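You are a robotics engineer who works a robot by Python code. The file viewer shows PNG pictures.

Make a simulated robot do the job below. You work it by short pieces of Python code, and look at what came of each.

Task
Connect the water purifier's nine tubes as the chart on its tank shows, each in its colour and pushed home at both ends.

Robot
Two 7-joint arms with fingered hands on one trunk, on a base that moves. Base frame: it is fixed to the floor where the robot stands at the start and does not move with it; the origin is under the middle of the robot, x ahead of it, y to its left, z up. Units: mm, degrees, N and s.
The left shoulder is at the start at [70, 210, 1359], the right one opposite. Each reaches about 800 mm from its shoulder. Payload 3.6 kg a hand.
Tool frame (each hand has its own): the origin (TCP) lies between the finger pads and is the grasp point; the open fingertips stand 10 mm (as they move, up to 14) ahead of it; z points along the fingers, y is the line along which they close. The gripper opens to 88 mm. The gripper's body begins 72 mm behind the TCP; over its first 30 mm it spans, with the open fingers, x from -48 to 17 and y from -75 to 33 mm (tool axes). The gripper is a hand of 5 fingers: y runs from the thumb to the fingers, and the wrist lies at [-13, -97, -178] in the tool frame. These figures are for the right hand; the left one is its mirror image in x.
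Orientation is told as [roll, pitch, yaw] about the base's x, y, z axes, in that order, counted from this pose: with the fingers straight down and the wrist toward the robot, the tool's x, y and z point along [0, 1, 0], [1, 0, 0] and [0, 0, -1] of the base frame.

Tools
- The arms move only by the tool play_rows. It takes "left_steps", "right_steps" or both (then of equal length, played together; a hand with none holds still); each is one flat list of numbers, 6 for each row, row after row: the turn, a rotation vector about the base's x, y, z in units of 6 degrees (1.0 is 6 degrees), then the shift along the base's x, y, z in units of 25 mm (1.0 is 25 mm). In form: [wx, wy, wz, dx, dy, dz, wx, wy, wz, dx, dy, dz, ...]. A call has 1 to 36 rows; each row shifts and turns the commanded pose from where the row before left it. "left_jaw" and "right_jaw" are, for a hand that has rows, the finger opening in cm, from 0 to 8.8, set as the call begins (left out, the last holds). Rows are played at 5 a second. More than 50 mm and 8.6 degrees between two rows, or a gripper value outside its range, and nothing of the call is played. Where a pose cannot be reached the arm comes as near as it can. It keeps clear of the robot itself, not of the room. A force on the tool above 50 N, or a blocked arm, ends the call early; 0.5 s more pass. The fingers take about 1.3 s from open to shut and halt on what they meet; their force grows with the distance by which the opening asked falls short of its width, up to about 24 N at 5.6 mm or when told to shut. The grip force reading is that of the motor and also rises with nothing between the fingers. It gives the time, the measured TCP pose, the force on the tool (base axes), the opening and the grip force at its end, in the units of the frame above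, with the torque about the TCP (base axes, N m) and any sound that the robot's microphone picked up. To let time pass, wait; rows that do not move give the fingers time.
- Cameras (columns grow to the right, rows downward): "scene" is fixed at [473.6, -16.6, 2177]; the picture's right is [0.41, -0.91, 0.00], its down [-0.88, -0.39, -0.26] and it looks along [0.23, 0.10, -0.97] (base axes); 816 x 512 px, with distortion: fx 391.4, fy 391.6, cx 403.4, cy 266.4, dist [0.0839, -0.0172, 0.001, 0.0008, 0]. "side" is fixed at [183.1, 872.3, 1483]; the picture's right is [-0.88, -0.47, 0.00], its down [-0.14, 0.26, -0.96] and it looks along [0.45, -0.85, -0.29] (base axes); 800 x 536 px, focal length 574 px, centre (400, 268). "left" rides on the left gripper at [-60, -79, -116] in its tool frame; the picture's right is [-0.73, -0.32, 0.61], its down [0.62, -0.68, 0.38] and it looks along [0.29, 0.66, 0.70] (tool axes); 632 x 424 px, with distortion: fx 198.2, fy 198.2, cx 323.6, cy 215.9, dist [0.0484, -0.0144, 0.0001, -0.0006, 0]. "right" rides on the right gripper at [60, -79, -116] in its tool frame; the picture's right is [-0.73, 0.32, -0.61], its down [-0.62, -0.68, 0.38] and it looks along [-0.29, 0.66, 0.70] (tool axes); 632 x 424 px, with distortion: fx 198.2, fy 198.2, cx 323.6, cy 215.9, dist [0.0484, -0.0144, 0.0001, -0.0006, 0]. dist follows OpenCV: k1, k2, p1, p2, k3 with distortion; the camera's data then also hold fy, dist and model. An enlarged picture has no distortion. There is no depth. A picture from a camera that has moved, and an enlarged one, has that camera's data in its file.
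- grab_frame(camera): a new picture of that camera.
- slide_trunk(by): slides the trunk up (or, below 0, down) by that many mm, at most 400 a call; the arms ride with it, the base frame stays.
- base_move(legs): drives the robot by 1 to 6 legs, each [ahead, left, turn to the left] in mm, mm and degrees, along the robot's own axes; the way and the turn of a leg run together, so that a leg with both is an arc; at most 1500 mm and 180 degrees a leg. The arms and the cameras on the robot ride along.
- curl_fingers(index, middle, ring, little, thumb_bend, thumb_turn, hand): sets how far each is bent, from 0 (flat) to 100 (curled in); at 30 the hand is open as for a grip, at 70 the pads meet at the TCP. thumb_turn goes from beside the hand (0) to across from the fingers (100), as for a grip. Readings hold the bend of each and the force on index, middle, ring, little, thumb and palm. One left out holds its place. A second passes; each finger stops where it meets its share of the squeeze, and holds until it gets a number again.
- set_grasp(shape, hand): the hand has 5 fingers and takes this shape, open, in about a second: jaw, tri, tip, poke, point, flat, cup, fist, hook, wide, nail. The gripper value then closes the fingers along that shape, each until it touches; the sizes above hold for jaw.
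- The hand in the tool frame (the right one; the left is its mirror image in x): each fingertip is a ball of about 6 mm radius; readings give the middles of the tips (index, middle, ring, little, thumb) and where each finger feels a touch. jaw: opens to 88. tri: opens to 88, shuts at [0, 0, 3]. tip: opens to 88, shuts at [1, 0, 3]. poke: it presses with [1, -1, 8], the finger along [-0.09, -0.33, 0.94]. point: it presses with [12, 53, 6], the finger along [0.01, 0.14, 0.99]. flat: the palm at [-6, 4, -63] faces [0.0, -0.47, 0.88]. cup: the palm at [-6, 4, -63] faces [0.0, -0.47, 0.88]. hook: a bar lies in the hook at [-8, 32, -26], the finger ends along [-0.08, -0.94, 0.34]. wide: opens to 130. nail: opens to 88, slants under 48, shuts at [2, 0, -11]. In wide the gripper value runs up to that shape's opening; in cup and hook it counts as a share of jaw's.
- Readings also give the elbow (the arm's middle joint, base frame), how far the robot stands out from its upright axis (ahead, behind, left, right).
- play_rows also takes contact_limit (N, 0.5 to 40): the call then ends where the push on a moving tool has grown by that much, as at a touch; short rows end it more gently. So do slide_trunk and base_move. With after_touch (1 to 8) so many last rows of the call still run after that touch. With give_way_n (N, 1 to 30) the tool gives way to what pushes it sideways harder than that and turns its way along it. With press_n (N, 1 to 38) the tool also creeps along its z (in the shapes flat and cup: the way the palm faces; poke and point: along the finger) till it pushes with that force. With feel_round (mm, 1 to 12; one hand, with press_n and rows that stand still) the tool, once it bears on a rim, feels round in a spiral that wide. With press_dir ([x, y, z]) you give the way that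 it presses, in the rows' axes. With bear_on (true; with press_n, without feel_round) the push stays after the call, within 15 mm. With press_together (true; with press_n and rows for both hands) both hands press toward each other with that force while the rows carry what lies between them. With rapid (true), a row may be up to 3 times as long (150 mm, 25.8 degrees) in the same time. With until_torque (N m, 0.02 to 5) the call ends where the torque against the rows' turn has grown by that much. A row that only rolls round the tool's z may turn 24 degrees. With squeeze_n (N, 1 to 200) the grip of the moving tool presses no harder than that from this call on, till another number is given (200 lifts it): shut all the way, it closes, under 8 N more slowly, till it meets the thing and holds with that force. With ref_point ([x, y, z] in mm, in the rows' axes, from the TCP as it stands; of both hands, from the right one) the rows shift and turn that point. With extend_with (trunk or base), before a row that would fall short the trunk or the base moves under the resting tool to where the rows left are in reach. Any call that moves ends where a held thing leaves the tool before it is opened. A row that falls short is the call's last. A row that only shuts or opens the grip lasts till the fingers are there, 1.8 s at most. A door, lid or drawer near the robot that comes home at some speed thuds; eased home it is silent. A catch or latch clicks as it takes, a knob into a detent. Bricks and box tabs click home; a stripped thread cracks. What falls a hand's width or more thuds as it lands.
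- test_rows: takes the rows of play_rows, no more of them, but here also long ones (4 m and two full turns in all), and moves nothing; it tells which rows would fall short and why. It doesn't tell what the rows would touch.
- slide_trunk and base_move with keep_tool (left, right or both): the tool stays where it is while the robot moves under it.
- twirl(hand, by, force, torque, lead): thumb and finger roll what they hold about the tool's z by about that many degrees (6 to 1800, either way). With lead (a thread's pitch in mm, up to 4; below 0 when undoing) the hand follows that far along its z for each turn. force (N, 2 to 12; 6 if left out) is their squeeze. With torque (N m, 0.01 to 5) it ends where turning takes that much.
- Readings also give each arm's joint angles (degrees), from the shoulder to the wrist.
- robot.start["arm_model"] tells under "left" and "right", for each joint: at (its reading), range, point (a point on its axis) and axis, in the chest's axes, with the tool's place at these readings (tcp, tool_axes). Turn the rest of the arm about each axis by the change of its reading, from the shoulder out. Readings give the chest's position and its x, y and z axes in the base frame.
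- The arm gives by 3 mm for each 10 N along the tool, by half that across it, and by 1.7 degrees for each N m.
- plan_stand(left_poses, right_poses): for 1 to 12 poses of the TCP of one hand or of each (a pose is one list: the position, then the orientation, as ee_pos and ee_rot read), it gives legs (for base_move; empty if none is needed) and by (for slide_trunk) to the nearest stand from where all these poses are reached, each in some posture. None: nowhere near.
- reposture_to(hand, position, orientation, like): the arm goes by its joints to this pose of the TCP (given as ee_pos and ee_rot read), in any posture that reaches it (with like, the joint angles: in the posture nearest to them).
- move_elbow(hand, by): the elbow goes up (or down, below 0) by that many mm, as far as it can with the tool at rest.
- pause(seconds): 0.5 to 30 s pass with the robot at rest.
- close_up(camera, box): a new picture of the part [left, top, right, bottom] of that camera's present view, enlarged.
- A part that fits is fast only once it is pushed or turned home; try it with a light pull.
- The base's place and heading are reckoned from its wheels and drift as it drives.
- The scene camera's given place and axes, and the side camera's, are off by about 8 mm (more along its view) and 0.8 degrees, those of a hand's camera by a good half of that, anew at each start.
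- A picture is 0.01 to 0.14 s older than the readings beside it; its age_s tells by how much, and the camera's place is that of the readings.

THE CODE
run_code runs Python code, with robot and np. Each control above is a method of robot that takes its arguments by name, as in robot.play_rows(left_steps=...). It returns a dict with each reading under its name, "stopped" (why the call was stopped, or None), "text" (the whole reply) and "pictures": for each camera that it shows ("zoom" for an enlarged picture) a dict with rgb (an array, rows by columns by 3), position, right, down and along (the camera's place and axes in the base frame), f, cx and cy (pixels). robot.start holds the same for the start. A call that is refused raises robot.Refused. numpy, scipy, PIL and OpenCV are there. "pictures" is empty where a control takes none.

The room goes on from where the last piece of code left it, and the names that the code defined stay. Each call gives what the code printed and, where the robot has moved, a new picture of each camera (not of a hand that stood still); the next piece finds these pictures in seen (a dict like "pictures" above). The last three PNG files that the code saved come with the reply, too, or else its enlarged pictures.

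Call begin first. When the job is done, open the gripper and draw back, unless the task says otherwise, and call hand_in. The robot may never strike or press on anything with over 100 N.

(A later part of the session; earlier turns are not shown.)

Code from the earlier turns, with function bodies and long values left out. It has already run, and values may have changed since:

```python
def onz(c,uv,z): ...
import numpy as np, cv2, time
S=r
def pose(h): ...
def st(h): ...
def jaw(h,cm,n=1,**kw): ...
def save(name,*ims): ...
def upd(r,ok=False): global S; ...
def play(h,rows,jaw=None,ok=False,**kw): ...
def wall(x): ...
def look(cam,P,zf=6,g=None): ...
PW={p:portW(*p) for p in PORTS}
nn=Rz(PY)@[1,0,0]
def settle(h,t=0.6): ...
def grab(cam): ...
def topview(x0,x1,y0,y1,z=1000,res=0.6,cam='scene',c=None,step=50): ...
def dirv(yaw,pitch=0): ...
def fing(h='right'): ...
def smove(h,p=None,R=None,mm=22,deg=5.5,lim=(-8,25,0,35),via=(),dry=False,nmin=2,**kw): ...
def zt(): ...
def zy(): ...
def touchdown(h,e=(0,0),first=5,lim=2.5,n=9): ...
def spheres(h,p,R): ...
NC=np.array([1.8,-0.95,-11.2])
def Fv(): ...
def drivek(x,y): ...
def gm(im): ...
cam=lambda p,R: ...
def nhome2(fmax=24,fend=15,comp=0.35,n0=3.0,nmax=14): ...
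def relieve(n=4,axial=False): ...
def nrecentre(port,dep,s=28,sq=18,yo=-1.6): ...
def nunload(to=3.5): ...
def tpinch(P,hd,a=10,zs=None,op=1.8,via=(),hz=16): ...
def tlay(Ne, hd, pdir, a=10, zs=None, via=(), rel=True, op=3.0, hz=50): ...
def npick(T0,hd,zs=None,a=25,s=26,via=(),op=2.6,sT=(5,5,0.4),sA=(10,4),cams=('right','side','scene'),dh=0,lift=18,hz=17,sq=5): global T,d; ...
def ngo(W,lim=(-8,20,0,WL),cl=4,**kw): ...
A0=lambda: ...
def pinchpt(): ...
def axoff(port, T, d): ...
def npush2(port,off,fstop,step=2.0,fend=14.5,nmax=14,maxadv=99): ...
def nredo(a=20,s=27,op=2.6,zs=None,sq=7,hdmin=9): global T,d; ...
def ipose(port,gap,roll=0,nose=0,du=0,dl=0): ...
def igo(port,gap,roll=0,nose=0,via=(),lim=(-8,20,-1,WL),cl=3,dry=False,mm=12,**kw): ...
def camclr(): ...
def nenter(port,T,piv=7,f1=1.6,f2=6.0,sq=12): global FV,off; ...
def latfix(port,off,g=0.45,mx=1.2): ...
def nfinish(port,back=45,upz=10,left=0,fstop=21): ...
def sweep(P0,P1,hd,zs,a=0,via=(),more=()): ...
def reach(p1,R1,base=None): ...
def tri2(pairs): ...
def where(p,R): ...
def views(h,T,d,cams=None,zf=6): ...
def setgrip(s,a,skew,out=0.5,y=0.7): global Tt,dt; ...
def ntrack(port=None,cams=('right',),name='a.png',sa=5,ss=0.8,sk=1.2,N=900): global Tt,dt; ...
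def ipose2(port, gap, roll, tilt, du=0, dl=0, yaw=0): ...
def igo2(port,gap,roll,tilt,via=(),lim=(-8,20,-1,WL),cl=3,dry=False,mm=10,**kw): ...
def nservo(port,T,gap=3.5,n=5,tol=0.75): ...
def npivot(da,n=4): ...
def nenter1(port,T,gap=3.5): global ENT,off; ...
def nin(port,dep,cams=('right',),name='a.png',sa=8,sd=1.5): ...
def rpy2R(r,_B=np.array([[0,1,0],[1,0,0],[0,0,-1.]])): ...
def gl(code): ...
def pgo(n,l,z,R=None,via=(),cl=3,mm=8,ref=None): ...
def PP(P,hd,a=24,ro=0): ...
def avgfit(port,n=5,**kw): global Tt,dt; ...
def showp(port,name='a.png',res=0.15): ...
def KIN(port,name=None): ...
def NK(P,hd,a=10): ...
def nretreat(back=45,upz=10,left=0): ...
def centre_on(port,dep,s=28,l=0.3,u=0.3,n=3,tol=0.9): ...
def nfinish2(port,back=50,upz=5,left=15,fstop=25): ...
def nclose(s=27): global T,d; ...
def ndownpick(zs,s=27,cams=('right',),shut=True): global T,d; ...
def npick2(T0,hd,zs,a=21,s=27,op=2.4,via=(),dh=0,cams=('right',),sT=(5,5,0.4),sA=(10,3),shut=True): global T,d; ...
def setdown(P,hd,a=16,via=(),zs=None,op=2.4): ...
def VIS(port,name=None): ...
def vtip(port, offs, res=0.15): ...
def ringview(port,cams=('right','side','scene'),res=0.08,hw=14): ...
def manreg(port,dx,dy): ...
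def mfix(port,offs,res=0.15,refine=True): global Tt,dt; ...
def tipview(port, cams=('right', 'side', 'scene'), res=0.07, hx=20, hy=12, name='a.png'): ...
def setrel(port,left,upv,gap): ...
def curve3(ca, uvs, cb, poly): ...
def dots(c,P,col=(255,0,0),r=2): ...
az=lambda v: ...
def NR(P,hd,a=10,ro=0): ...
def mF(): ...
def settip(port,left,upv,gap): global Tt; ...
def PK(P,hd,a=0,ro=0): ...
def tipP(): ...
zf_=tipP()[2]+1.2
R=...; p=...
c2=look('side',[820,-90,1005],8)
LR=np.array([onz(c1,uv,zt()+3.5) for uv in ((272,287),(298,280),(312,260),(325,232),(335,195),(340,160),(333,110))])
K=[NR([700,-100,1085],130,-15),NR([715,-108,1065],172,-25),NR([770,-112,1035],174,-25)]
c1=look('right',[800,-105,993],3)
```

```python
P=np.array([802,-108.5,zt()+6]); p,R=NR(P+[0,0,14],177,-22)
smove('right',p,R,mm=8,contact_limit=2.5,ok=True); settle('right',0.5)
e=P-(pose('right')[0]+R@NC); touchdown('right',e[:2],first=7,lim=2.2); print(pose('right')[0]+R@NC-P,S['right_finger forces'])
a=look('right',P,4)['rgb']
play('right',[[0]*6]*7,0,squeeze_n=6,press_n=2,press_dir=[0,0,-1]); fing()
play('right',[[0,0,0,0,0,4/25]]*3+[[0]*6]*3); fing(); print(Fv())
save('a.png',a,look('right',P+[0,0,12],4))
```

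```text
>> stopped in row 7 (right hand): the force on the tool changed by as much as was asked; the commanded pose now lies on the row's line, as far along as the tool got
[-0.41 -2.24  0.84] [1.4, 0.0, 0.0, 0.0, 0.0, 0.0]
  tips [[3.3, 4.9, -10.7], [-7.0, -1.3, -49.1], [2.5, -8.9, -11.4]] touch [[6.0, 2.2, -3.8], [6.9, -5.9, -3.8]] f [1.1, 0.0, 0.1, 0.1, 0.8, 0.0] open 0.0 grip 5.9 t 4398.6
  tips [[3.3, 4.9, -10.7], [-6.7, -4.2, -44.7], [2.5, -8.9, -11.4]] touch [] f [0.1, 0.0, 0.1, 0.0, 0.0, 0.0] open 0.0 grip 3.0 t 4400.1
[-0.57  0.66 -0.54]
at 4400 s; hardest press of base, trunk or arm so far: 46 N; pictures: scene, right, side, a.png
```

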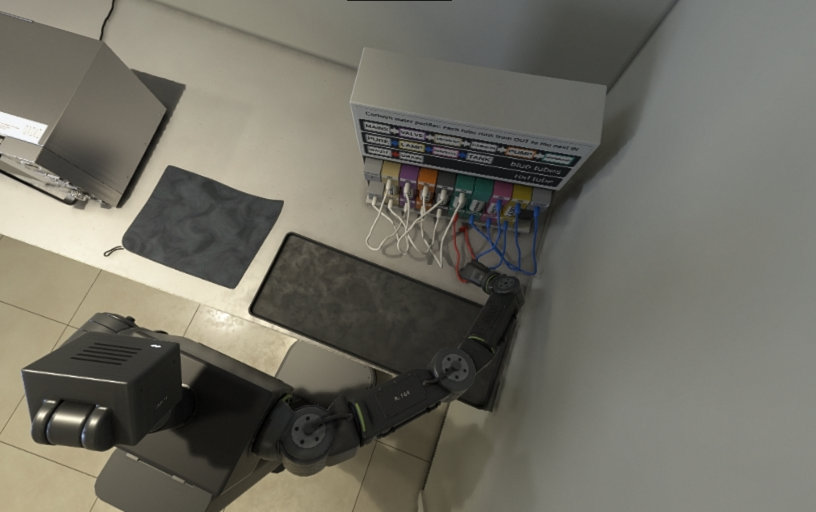

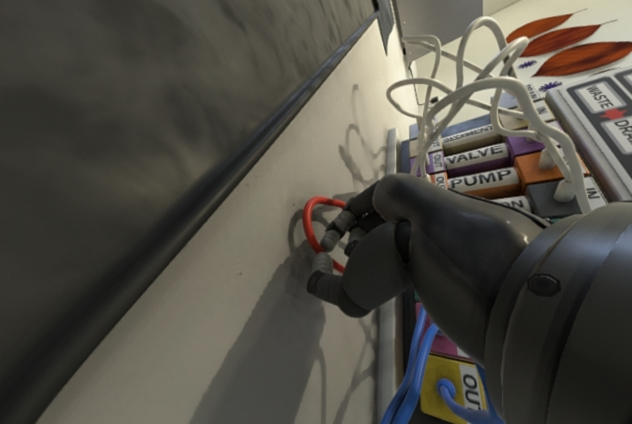

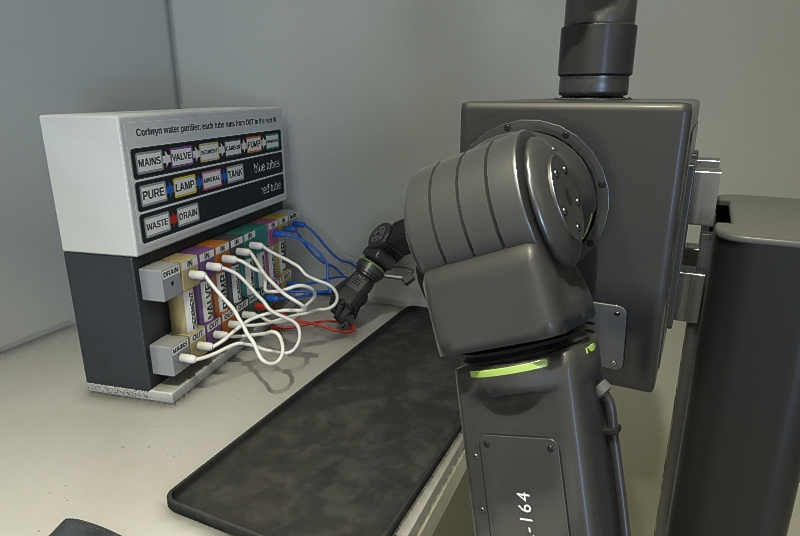

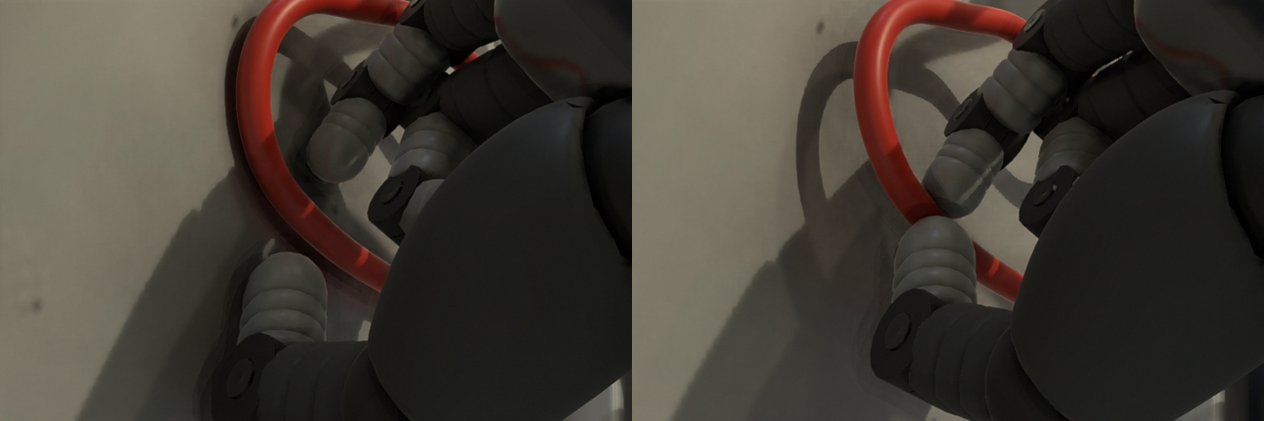

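```python
play('right',[[0]*6]*5,0,squeeze_n=8); fing()
B5r=PW['B',5]-nn*28; print(B5r)
def RP(hd,ch,az,z,a): return NR([*(B5r+dirv(az)*ch)[:2],z],hd,a)
for w in ((155,170,218,1012,-20),(130,178,214,1016,-15),(105,186,209,1022,-10)):
    r=smove('right',*RP(*w),mm=6,deg=2.5,contact_limit=2.5,ok=True); print(w,mF(),S['right_fingertips'][0],S['right_fingertips'][4],S['right_opening'])
    if r is None or S.get('stopped'): break
save('a.png',look('right',pose('right')[0],2.5),topview(660,1000,-290,70,z=zt()+7,res=0.6))
```

```text
tips [[3.3, 4.9, -10.7], [-6.7, -4.2, -44.7], [2.5, -8.9, -11.4]] touch [] f [0.1, 0.1, 0.0, 0.0, 0.1, 0.0] open 0.0 grip 3.6 t 4401.2
[ 922.94   -4.68 1059.97]
(155, 170, 218, 1012, -20) [-0.56  0.27 -0.79] [3.3, 4.9, -10.7] [2.1, -9.1, -9.3] 0.0
(130, 178, 214, 1016, -15) [-0.33 -0.02  0.1 ] [3.3, 4.9, -10.7] [2.1, -9.1, -9.3] 0.0
(105, 186, 209, 1022, -10) [-0.14 -0.12 -0.4 ] [3.3, 4.9, -10.7] [2.1, -9.1, -9.3] 0.0
at 4414 s; hardest press of base, trunk or arm so far: 46 N; pictures: scene, right, side, a.png
```

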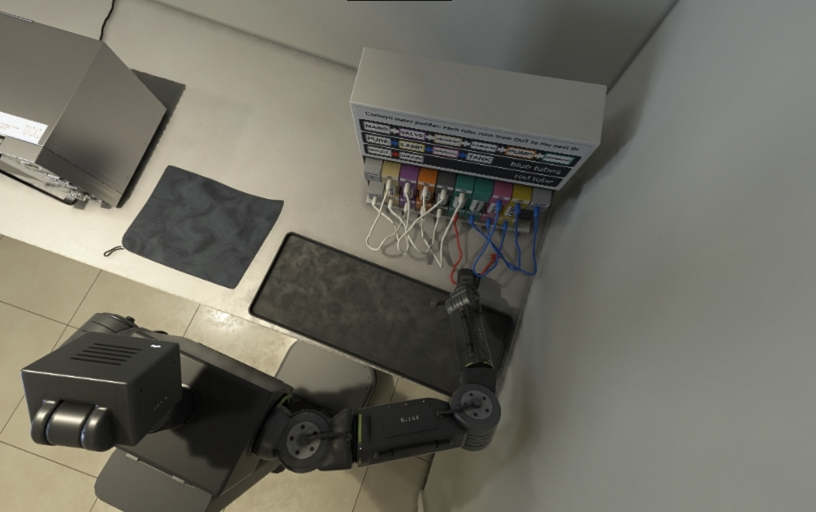

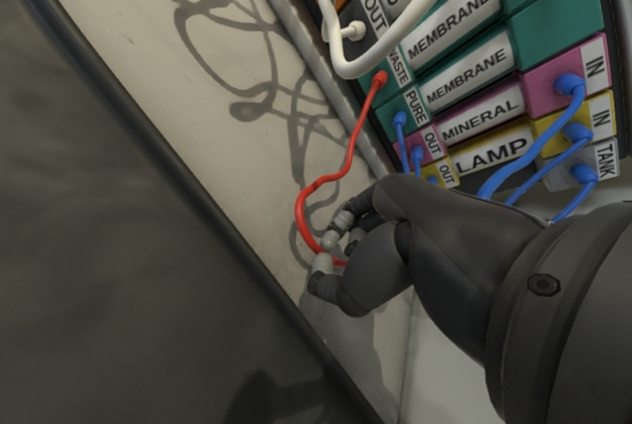

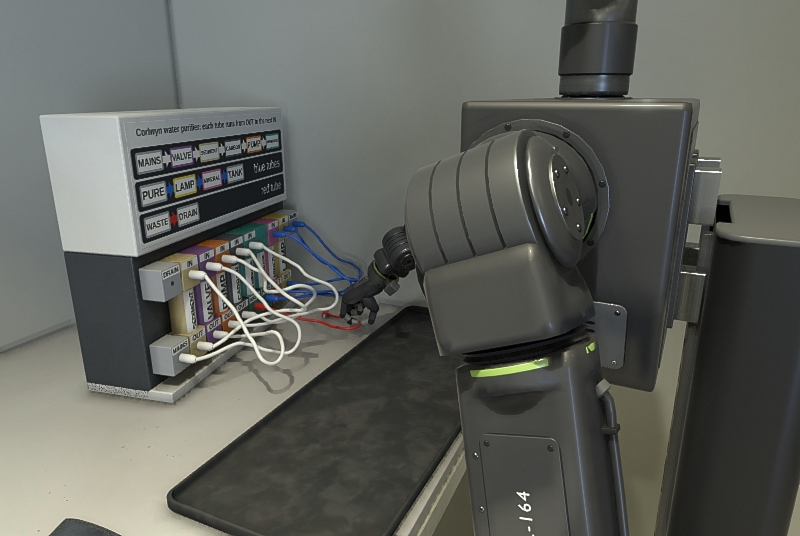

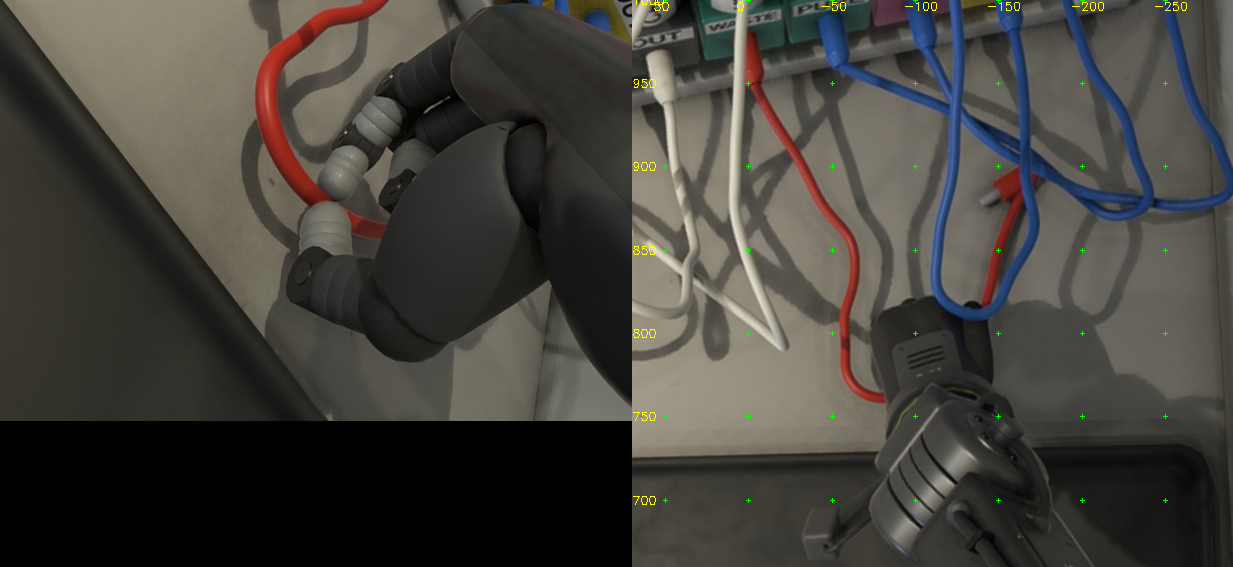

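```python
drivek(215,385); B5r=PW['B',5]-nn*28
for w in ((82,194,204,1028,-5),(60,201,199,1036,0),(42,204,196,1060,3)):
    r=smove('right',*RP(*w),mm=6,deg=2.5,contact_limit=2.5,ok=True); print(w,mF(),S['right_fingertips'][0],S['right_fingertips'][4],S['right_opening'])
    if r is None or S.get('stopped'): break
save('a.png',look('right',pose('right')[0],2.5),topview(640,980,-290,70,z=zt()+7,res=0.6))
```

```text
base [213.4, 377.4, -1.3]
right t 4416.5 p [760.9, -100.7, 1011.7] rot [-10.0, 0.1, 15.0] F [0.0, -0.1, -0.1] M [0.0, 0.02, 0.04] open 0.0 grip 3.4 
   q [84.5, 63.5, -125.2, 72.8, 91.9, -13.3, -5.1] elbow [431.1, -100.5, 1367.8]
(82, 194, 204, 1028, -5) [-0.26  0.16 -0.34] [3.3, 4.9, -10.7] [2.3, -8.5, -11.2] 0.0
(60, 201, 199, 1036, 0) [ 0.1   0.32 -0.09] [2.6, 4.9, -9.2] [0.7, -8.9, -10.3] 0.0
(42, 204, 196, 1060, 3) [-0.04 -0.07  0.07] [2.6, 4.9, -9.2] [0.7, -8.9, -10.3] 0.0
at 4428 s; hardest press of base, trunk or arm so far: 46 N; pictures: scene, right, left, side, a.png
```

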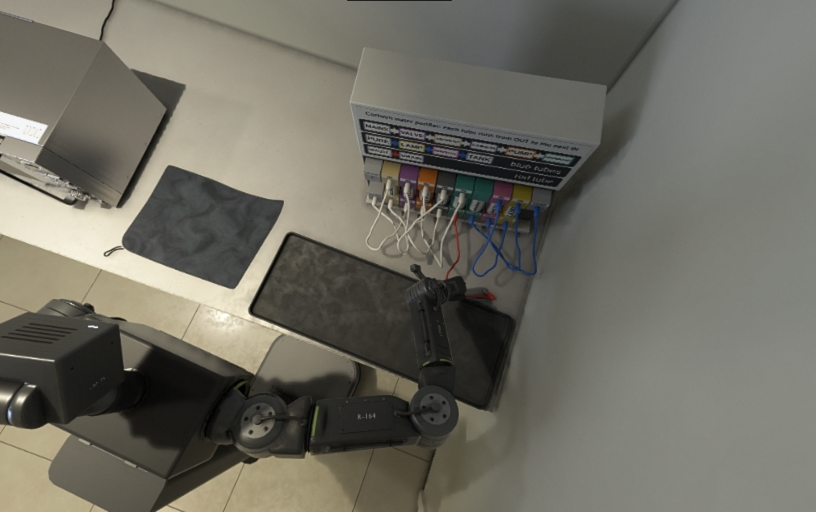

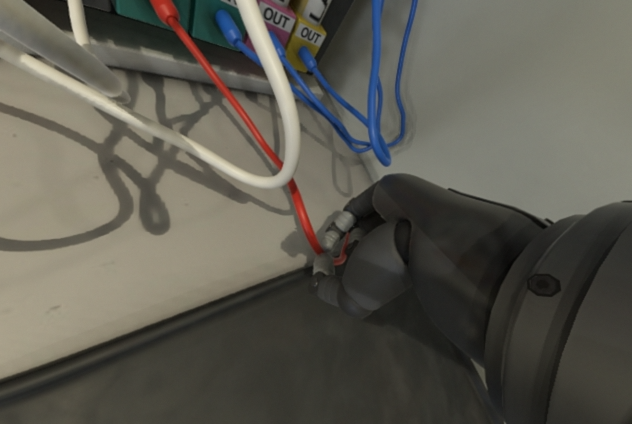

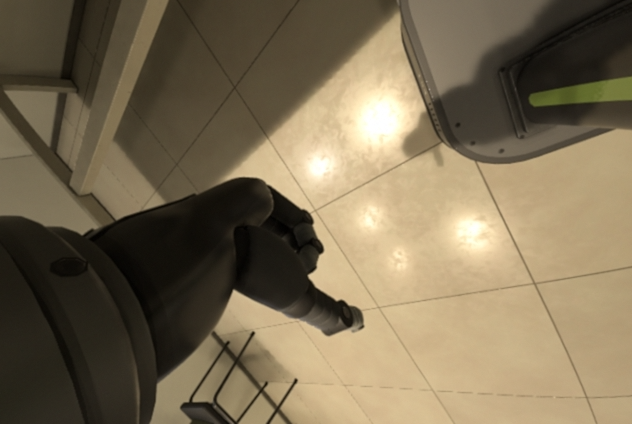

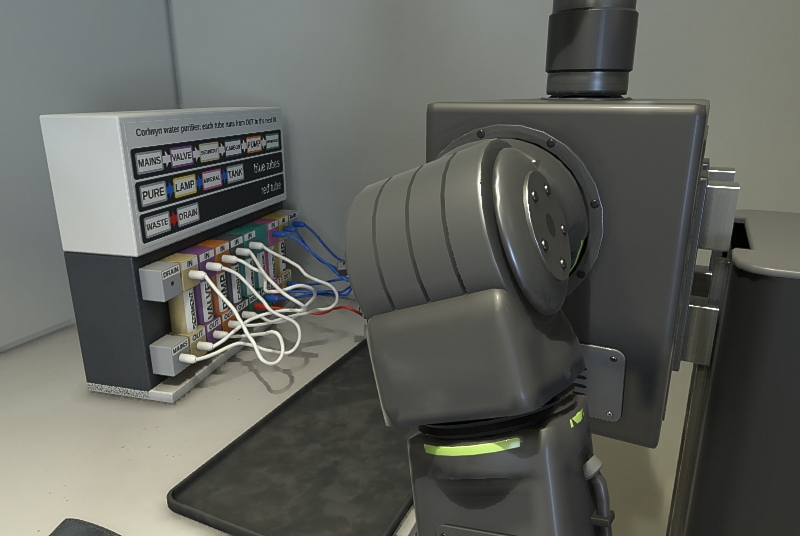

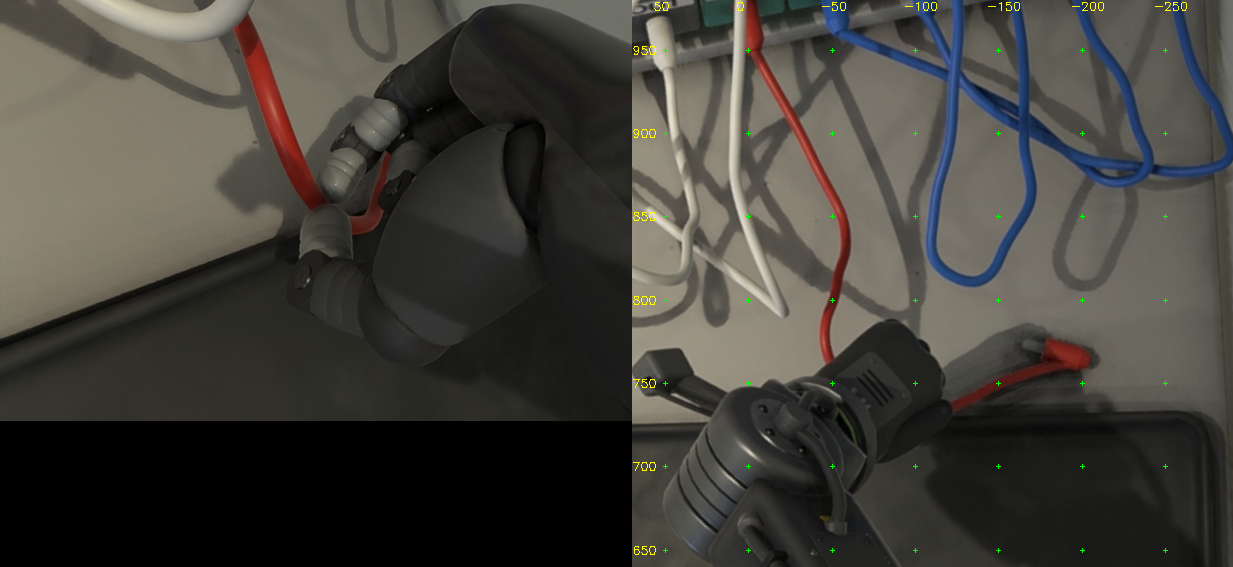

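```python
for w in ((30,212,194,1062,3),(24,220,193,1064,3),(20,228,192,1064,3),(18,238,192,1064,3)):
    r=smove('right',*RP(*w),mm=4,deg=2.5,contact_limit=2.5,ok=True); F=mF(); print(w,F,S['right_fingertips'][0],S['right_fingertips'][4],S['right_opening'])
    if r is None or np.linalg.norm(F)>2.8: break
save('a.png',look('right',pose('right')[0],2.5),topview(600,980,-290,70,z=zt()+7,res=0.6))
```

```text
(30, 212, 194, 1062, 3) [0.39 0.08 0.06] [3.0, 5.7, -9.0] [0.7, -8.9, -10.3] 0.0
(24, 220, 193, 1064, 3) [0.87 0.34 0.06] [3.0, 5.7, -9.0] [0.7, -8.9, -10.3] 0.0
(20, 228, 192, 1064, 3) [ 2.72 -0.09  0.07] [5.4, 5.6, -9.6] [2.8, -8.9, -10.4] 0.0
  >> stopped in row 4 (right hand): the force on the tool changed by as much as was asked; the commanded pose now lies on the row's line, as far along as the tool got
  off target by 8.4 mm 0.9 deg [ 7.51  3.74 -0.12]
(18, 238, 192, 1064, 3) [ 4.75 -0.35  0.04] [5.4, 5.6, -9.6] [2.8, -8.9, -10.4] 0.0
at 4439 s; hardest press of base, trunk or arm so far: 46 N; pictures: scene, right, side, a.png
```

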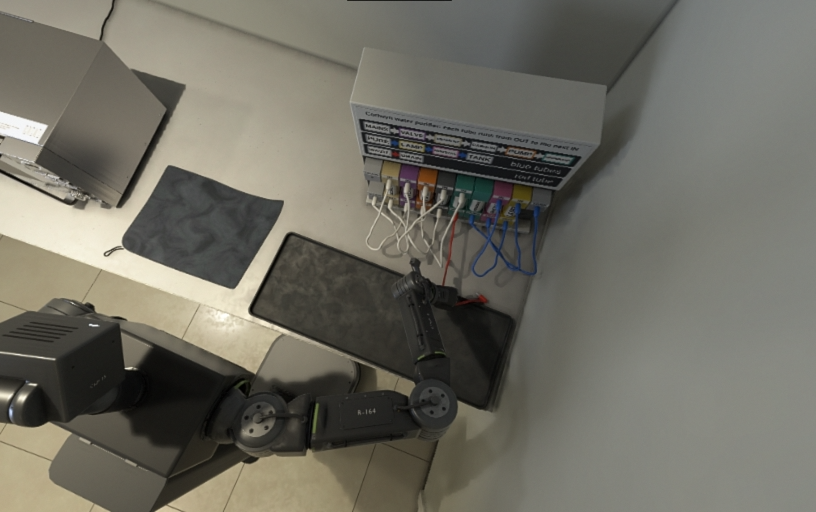

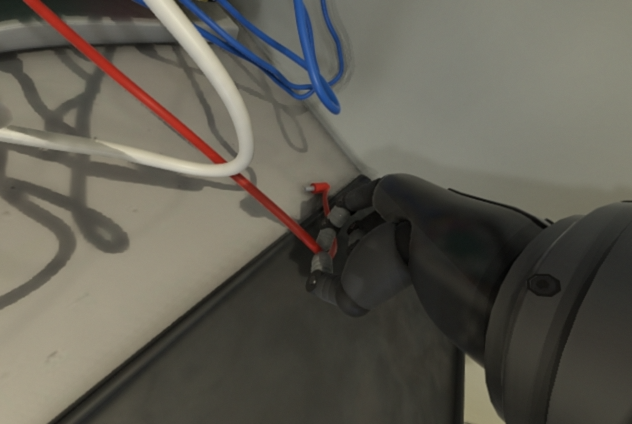

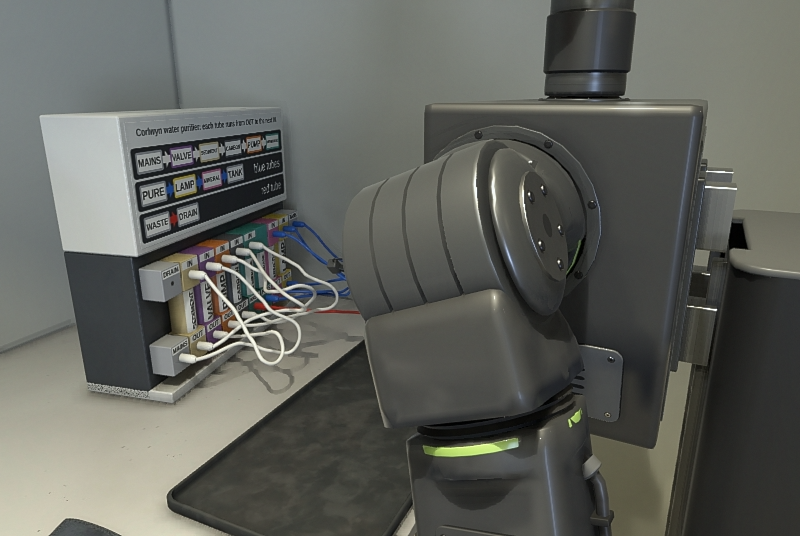

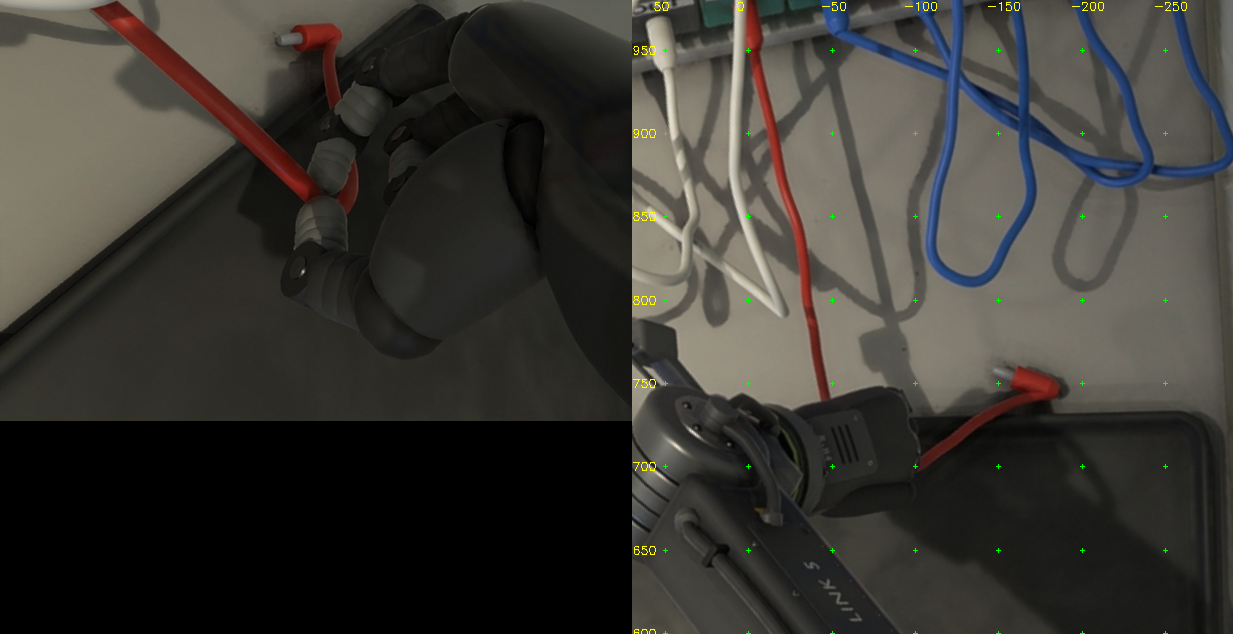

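```python
K=[RP(22,220,193,1066,3),RP(24,212,194,1110,0),RP(26,192,195,1165,-8)]
print(reach(*K[-1]))
smove('right',*K[-1],via=K[:-1],mm=8,deg=2.5,contact_limit=2.5,ok=True); print(mF()); fing()
save('a.png',look('right',pose('right')[0]+[-10,-20,-120],2),topview(600,980,-290,70,z=zt()+7,res=0.6))
```

```text
mg 10 q [-56, 136, 24, 95, 75, -66, 110] E [481, -44, 1504]
[ 0.96  0.1  -0.87]
  tips [[3.9, 5.0, -9.8], [-6.1, -3.5, -46.1], [0.5, -9.4, -11.5]] touch [] f [0.1, 0.0, 0.0, 0.1, 0.0, 0.1] open 0.0 grip 3.7 t 4444.8
at 4445 s; hardest press of base, trunk or arm so far: 46 N; pictures: scene, right, side, a.png
```

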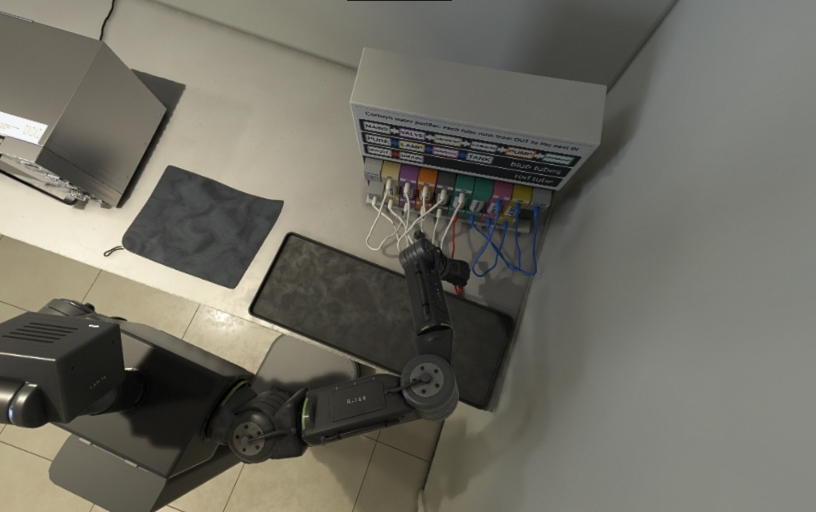

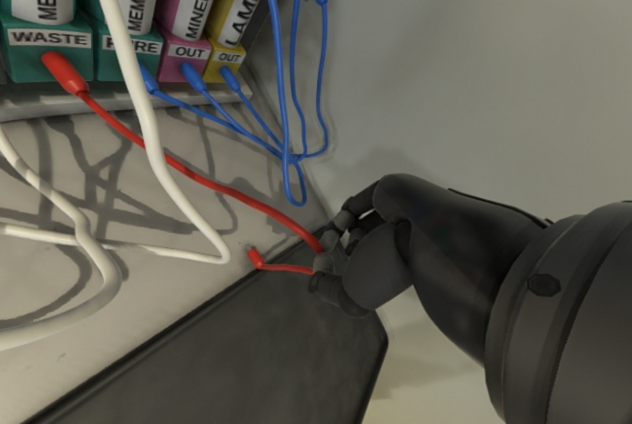

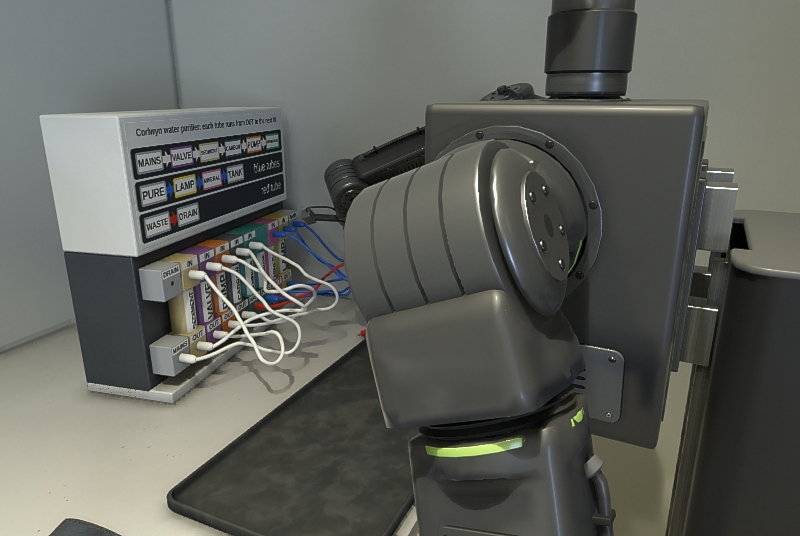

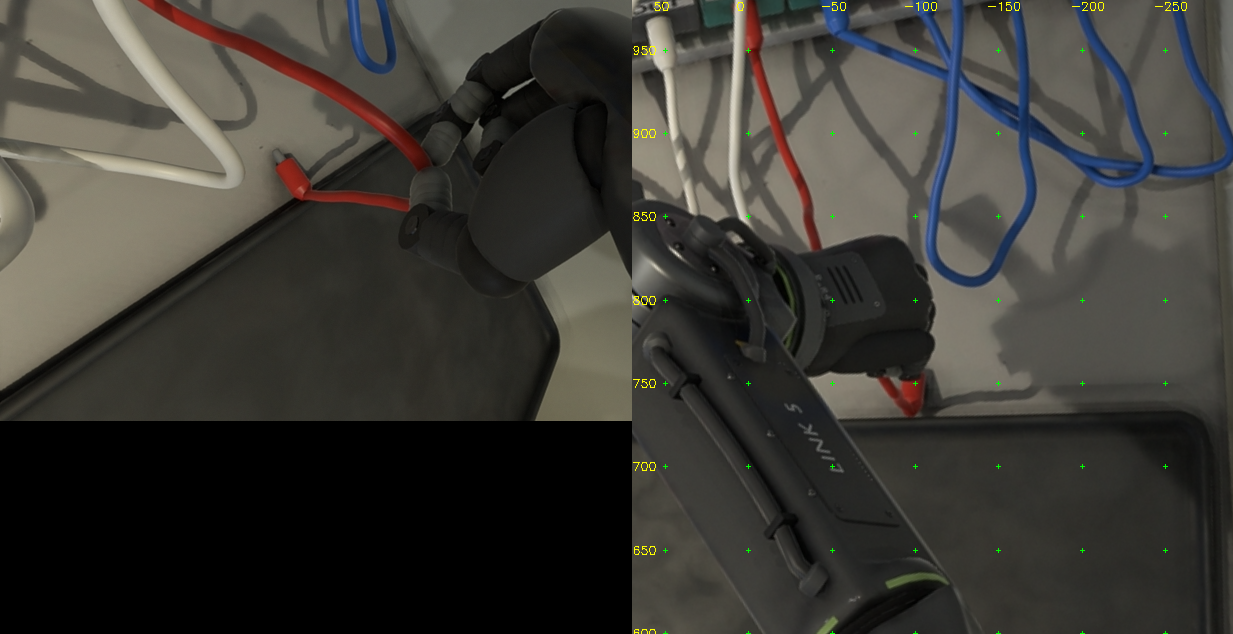

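```python
K=[RP(22,192,193,1172,-26),RP(16,206,192,1148,-32)]
print(reach(*K[0]),reach(*K[-1]))
smove('right',*K[-1],via=K[:-1],mm=7,deg=2.5,contact_limit=2.5,ok=True); print(mF()); fing()
save('a.png',look('right',pose('right')[0]+[-40,-30,-120],2),topview(560,940,-290,70,z=zy()+7,res=0.6))
```

```text
none none
Traceback (most recent call last):
  File "code727", line 3, in <module>
    smove('right',*K[-1],via=K[:-1],mm=7,deg=2.5,contact_limit=2.5,ok=True); print(mF()); fing()
    ~~~~~^^^^^^^^^^^^^^^^^^^^^^^^^^^^^^^^^^^^^^^^^^^^^^^^^^^^^^^^^^^^^^^^^^
  File "code66", line 17, in smove
    if 'every row is in reach' not in t: raise Halt(t)
                                         ^^^^^^^^^^^^^
Halt: right hand would fall short: row 10, 11, 12, 14 (row 10: joint 3, 6 at its end (1 is at the shoulder); short by 4.0 mm and 2.0 degrees; another posture of the arm reaches the last pose; with extend_with the robot looks for a place from which the rows are in reach)
at 4445 s; hardest press of base, trunk or arm so far: 46 N; pictures: scene, side
```

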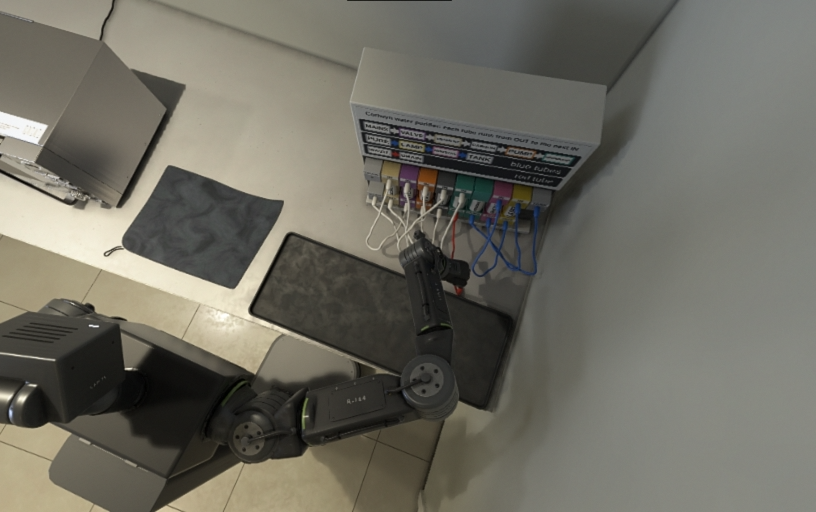

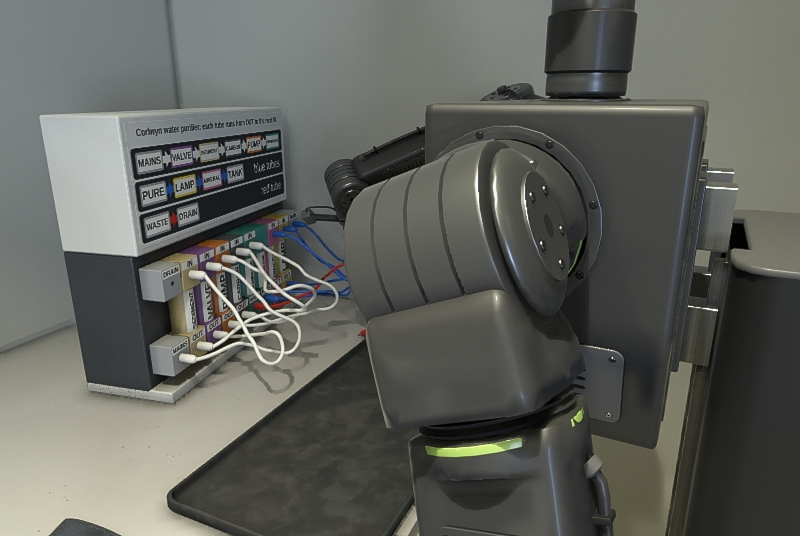

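```python
def RQ(hd,ch,az,z,a,ro): return NR([*(B5r+dirv(az)*ch)[:2],z],hd,a,ro)
for b in (None,[215,450,0,1394],[215,450,0,1450]):
    for w in ((26,192,194,1170,-25,15),(26,192,194,1170,-25,28),(22,206,193,1146,-28,25),(22,222,192,1070,-10,10)):
        print(b,w,reach(*RQ(*w),b))
print(S['right_chest'] if 'right_chest' in S else [k for k in S if 'chest' in k])
```

```text
None (26, 192, 194, 1170, -25, 15) mg 3 q [-63, 142, 29, 75, 99, -75, 78] E [512, -17, 1489]
None (26, 192, 194, 1170, -25, 28) mg 1 q [-64, 146, 22, 65, 120, -73, 60] E [523, -3, 1487]
None (22, 206, 193, 1146, -28, 25) mg 1 q [110, 41, -145, 68, 104, -80, 70] E [514, -26, 1458]
None (22, 222, 192, 1070, -10, 10) mg 11 q [100, 55, -133, 90, 70, -70, 106] E [470, -78, 1413]
[215, 450, 0, 1394] (26, 192, 194, 1170, -25, 15) mg 5 q [-61, 140, 18, 68, 105, -68, 66] E [510, 49, 1487]
[215, 450, 0, 1394] (26, 192, 194, 1170, -25, 28) mg 16 q [102, 7, 126, 53, -148, -65, 10] E [585, 181, 1440]
[215, 450, 0, 1394] (22, 206, 193, 1146, -28, 25) mg 19 q [98, 3, 121, 58, -143, -62, 12] E [591, 201, 1421]
[215, 450, 0, 1394] (22, 222, 192, 1070, -10, 10) mg 13 q [97, 64, -128, 83, 68, -68, 93] E [443, -25, 1395]
[215, 450, 0, 1450] (26, 192, 194, 1170, -25, 15) mg 12 q [99, 0, 128, 64, -152, -45, 20] E [592, 217, 1478]
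[215, 450, 0, 1450] (26, 192, 194, 1170, -25, 28) mg 19 q [95, 8, 126, 50, -145, -62, 12] E [587, 174, 1458]
[215, 450, 0, 1450] (22, 206, 193, 1146, -28, 25) mg 21 q [90, 4, 121, 53, -140, -60, 14] E [590, 192, 1437]
[215, 450, 0, 1450] (22, 222, 192, 1070, -10, 10) mg 19 q [86, 60, -123, 76, 66, -62, 95] E [458, -14, 1421]
['chest position', 'chest axes']
at 4445 s; hardest press of base, trunk or arm so far: 46 N; pictures: none, as the robot has not moved
```

```python
import inspect
st('right')
a=topview(480,960,-300,300,z=1000,res=0.7)
save('a',a) if False else None
from PIL import Image
Image.fromarray(a).save('/tmp/a.png')
Image.fromarray(look('side',(740,-60,1080),3)['rgb']).save('/tmp/b.png')
Image.fromarray(grab('right')['rgb']).resize((1264,848)).save('/tmp/c.png')
```

```text
right t 4444.8 p [733.5, -58.7, 1152.5] rot [-7.6, -0.4, -63.6] F [1.3, -0.2, -1.5] M [-0.01, 0.01, 0.01] open 0.0 grip 3.7 
   q [108.4, 57.9, -127.9, 95.8, 61.0, -81.2, 103.6] elbow [455.2, -82.8, 1439.1]
at 4445 s; hardest press of base, trunk or arm so far: 46 N; pictures: a.png, b.png, c.png
```

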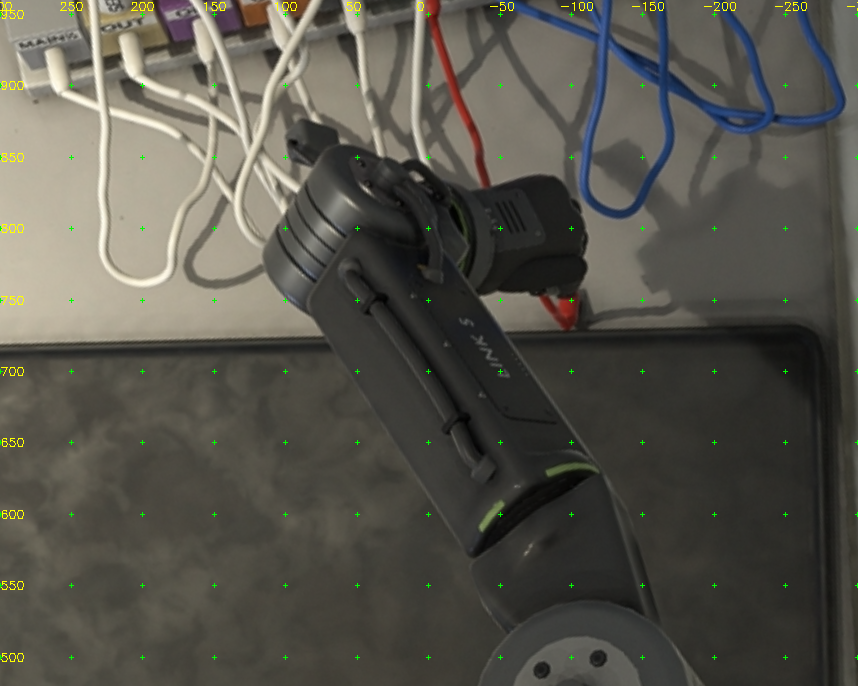

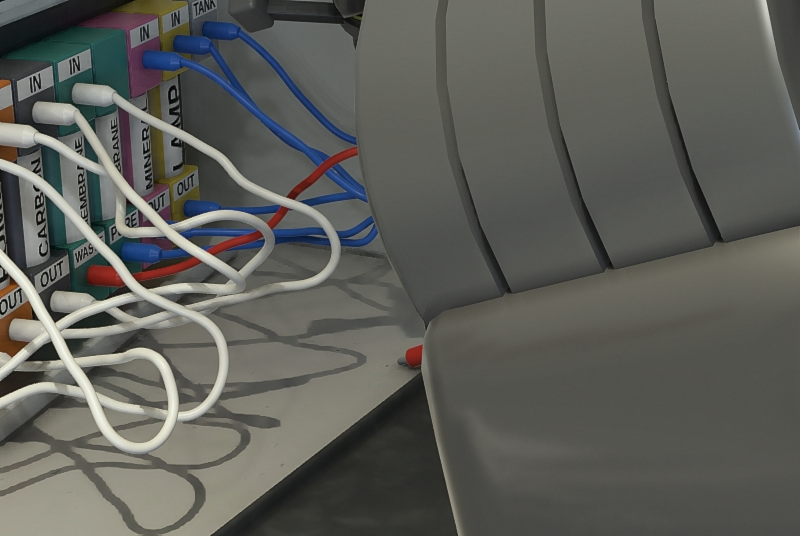

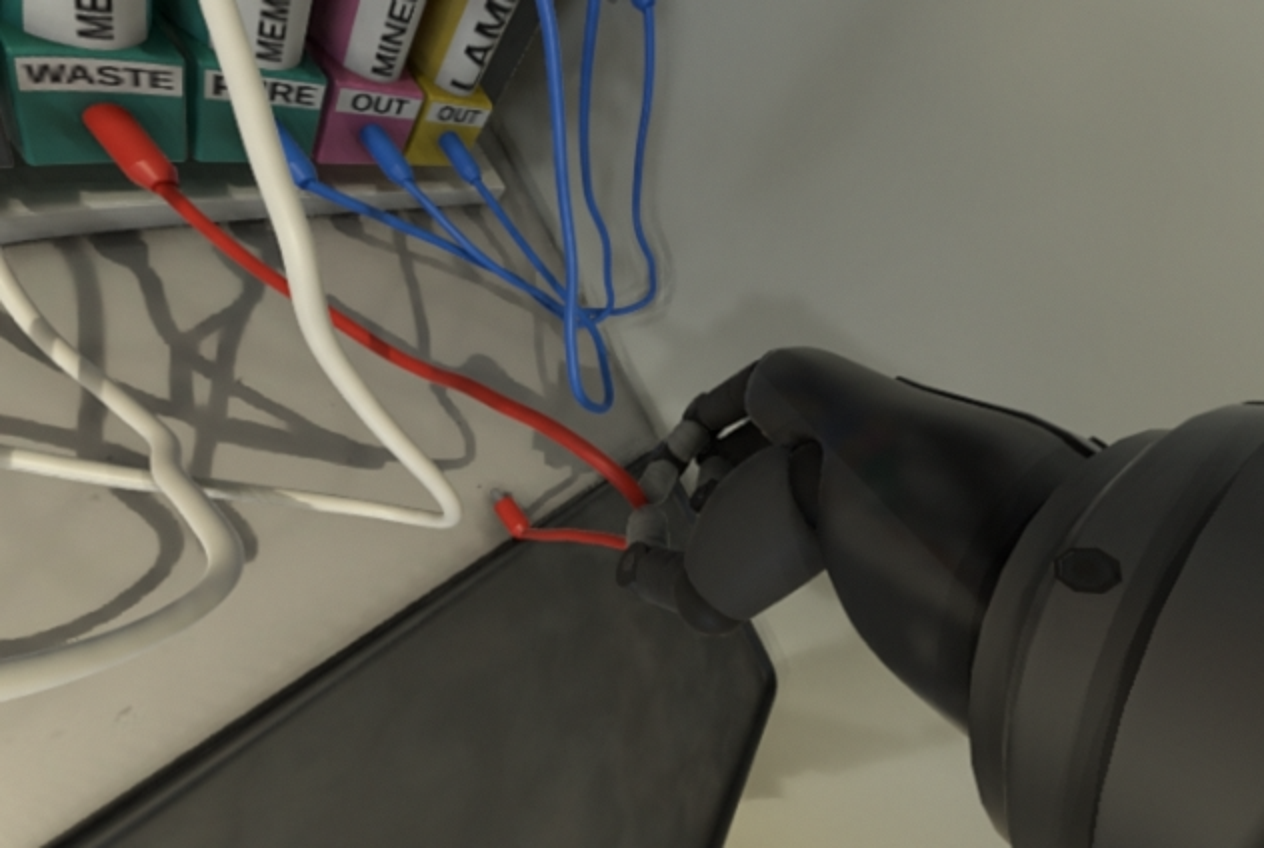

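```python
F0=mF(); print(F0)
r=play('right',[[0]*6]*5,squeeze_n=1.5); fing(); st('right'); print(mF())
p,R=pose('right'); N0=p+R@NC; print('NC',N0,np.linalg.norm(N0-B5r))
save('/tmp/a.png',look('right',N0,3),look('scene',N0+[0,-30,-100],4))
```

```text
[ 0.88  0.04 -0.49]
  tips [[2.5, 4.8, -8.8], [-7.4, -2.6, -43.1], [0.5, -9.4, -11.5]] touch [] f [0.0, 0.0, 0.0, 0.0, 0.1, 0.0] open 0.0 grip 1.5 t 4447.4
right t 4447.4 p [733.5, -58.7, 1152.6] rot [-7.6, -0.4, -63.6] F [0.9, -0.8, -1.3] M [-0.05, -0.01, -0.01] open 0.0 grip 1.5 
   q [108.4, 57.9, -127.9, 95.8, 61.0, -81.2, 103.6] elbow [455.2, -82.8, 1439.1]
[ 0.95 -0.01 -0.49]
NC [ 735.97  -56.33 1163.46] 219.855185362595
at 4448 s; hardest press of base, trunk or arm so far: 46 N; pictures: scene, side, a.png
```

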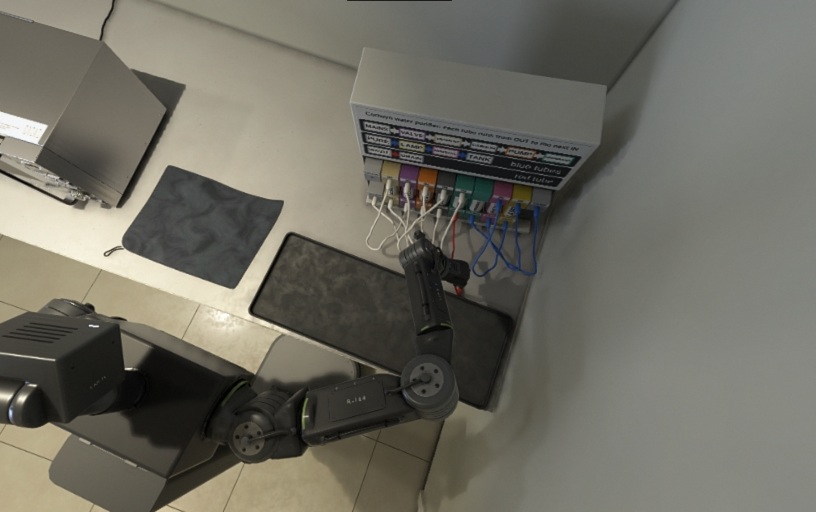

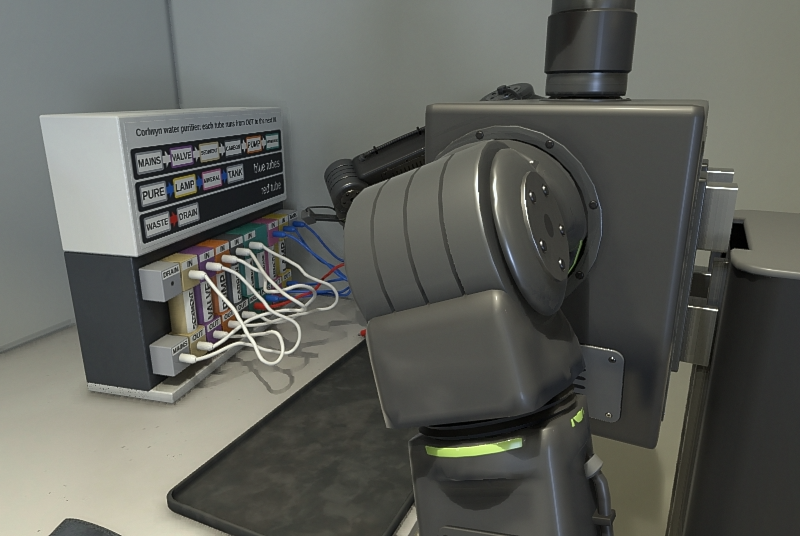

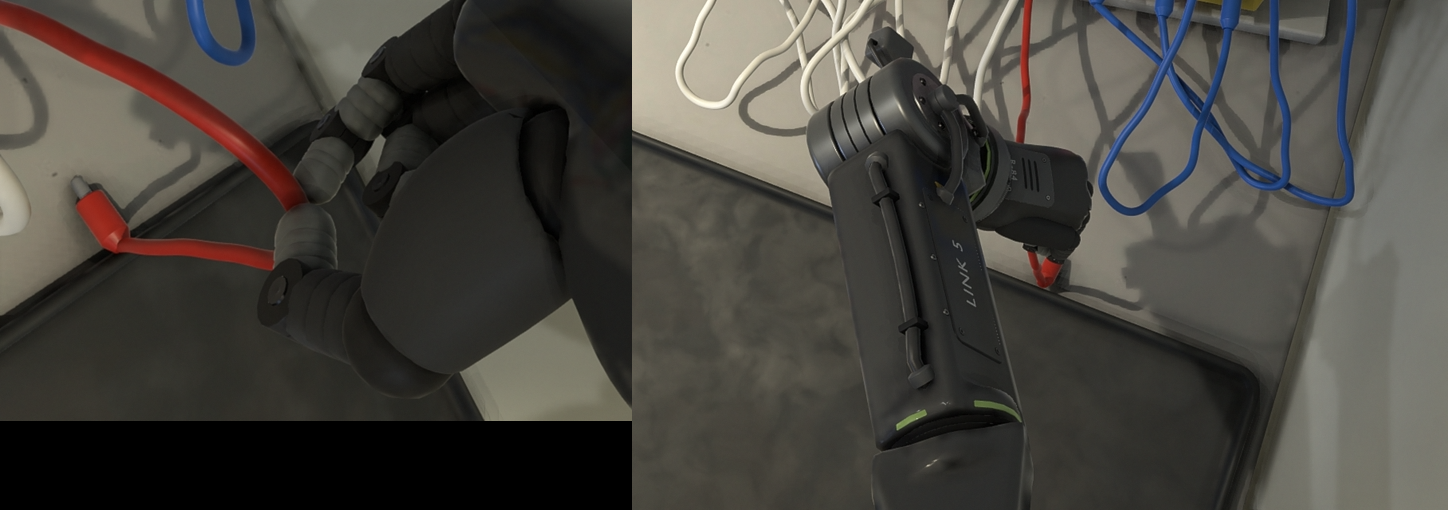

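```python
def ncp(): p,R=pose('right'); return p+R@NC
Fb=mF()
for i in range(5):
    v=dirv(195)*3.5
    r=play('right',[[0,0,0,v[0]/50,v[1]/50,0]]*2,ok=True,contact_limit=4)
    F=mF(); N=ncp(); print(i,N.round(1),'chord %.1f'%np.linalg.norm(N-B5r),'dF',(F-Fb).round(2),S['right_grasp_force'],r.get('stopped'))
    if np.linalg.norm(F-Fb)>4: break
save('/tmp/a.png',look('right',N,3),look('scene',N+[0,-30,-100],4))
```

```text
0 [ 733.3  -57.9 1163.9] chord 222.7 dF [ 0.49  0.04 -0.29] 1.5 None
1 [ 729.1  -58.4 1164. ] chord 226.4 dF [ 1.02  0.05 -0.48] 1.2 None
2 [ 726.4  -59.4 1164.2] chord 229.1 dF [-0.95 -0.36  0.78] 1.9 None
3 [ 723.5  -59.5 1164.6] chord 231.8 dF [-0.89 -0.04  0.77] 1.7 None
4 [ 719.4  -60.  1163.1] chord 234.8 dF [-0.75 -0.02  0.93] 1.1 None
at 4459 s; hardest press of base, trunk or arm so far: 46 N; pictures: scene, right, side, a.png
```

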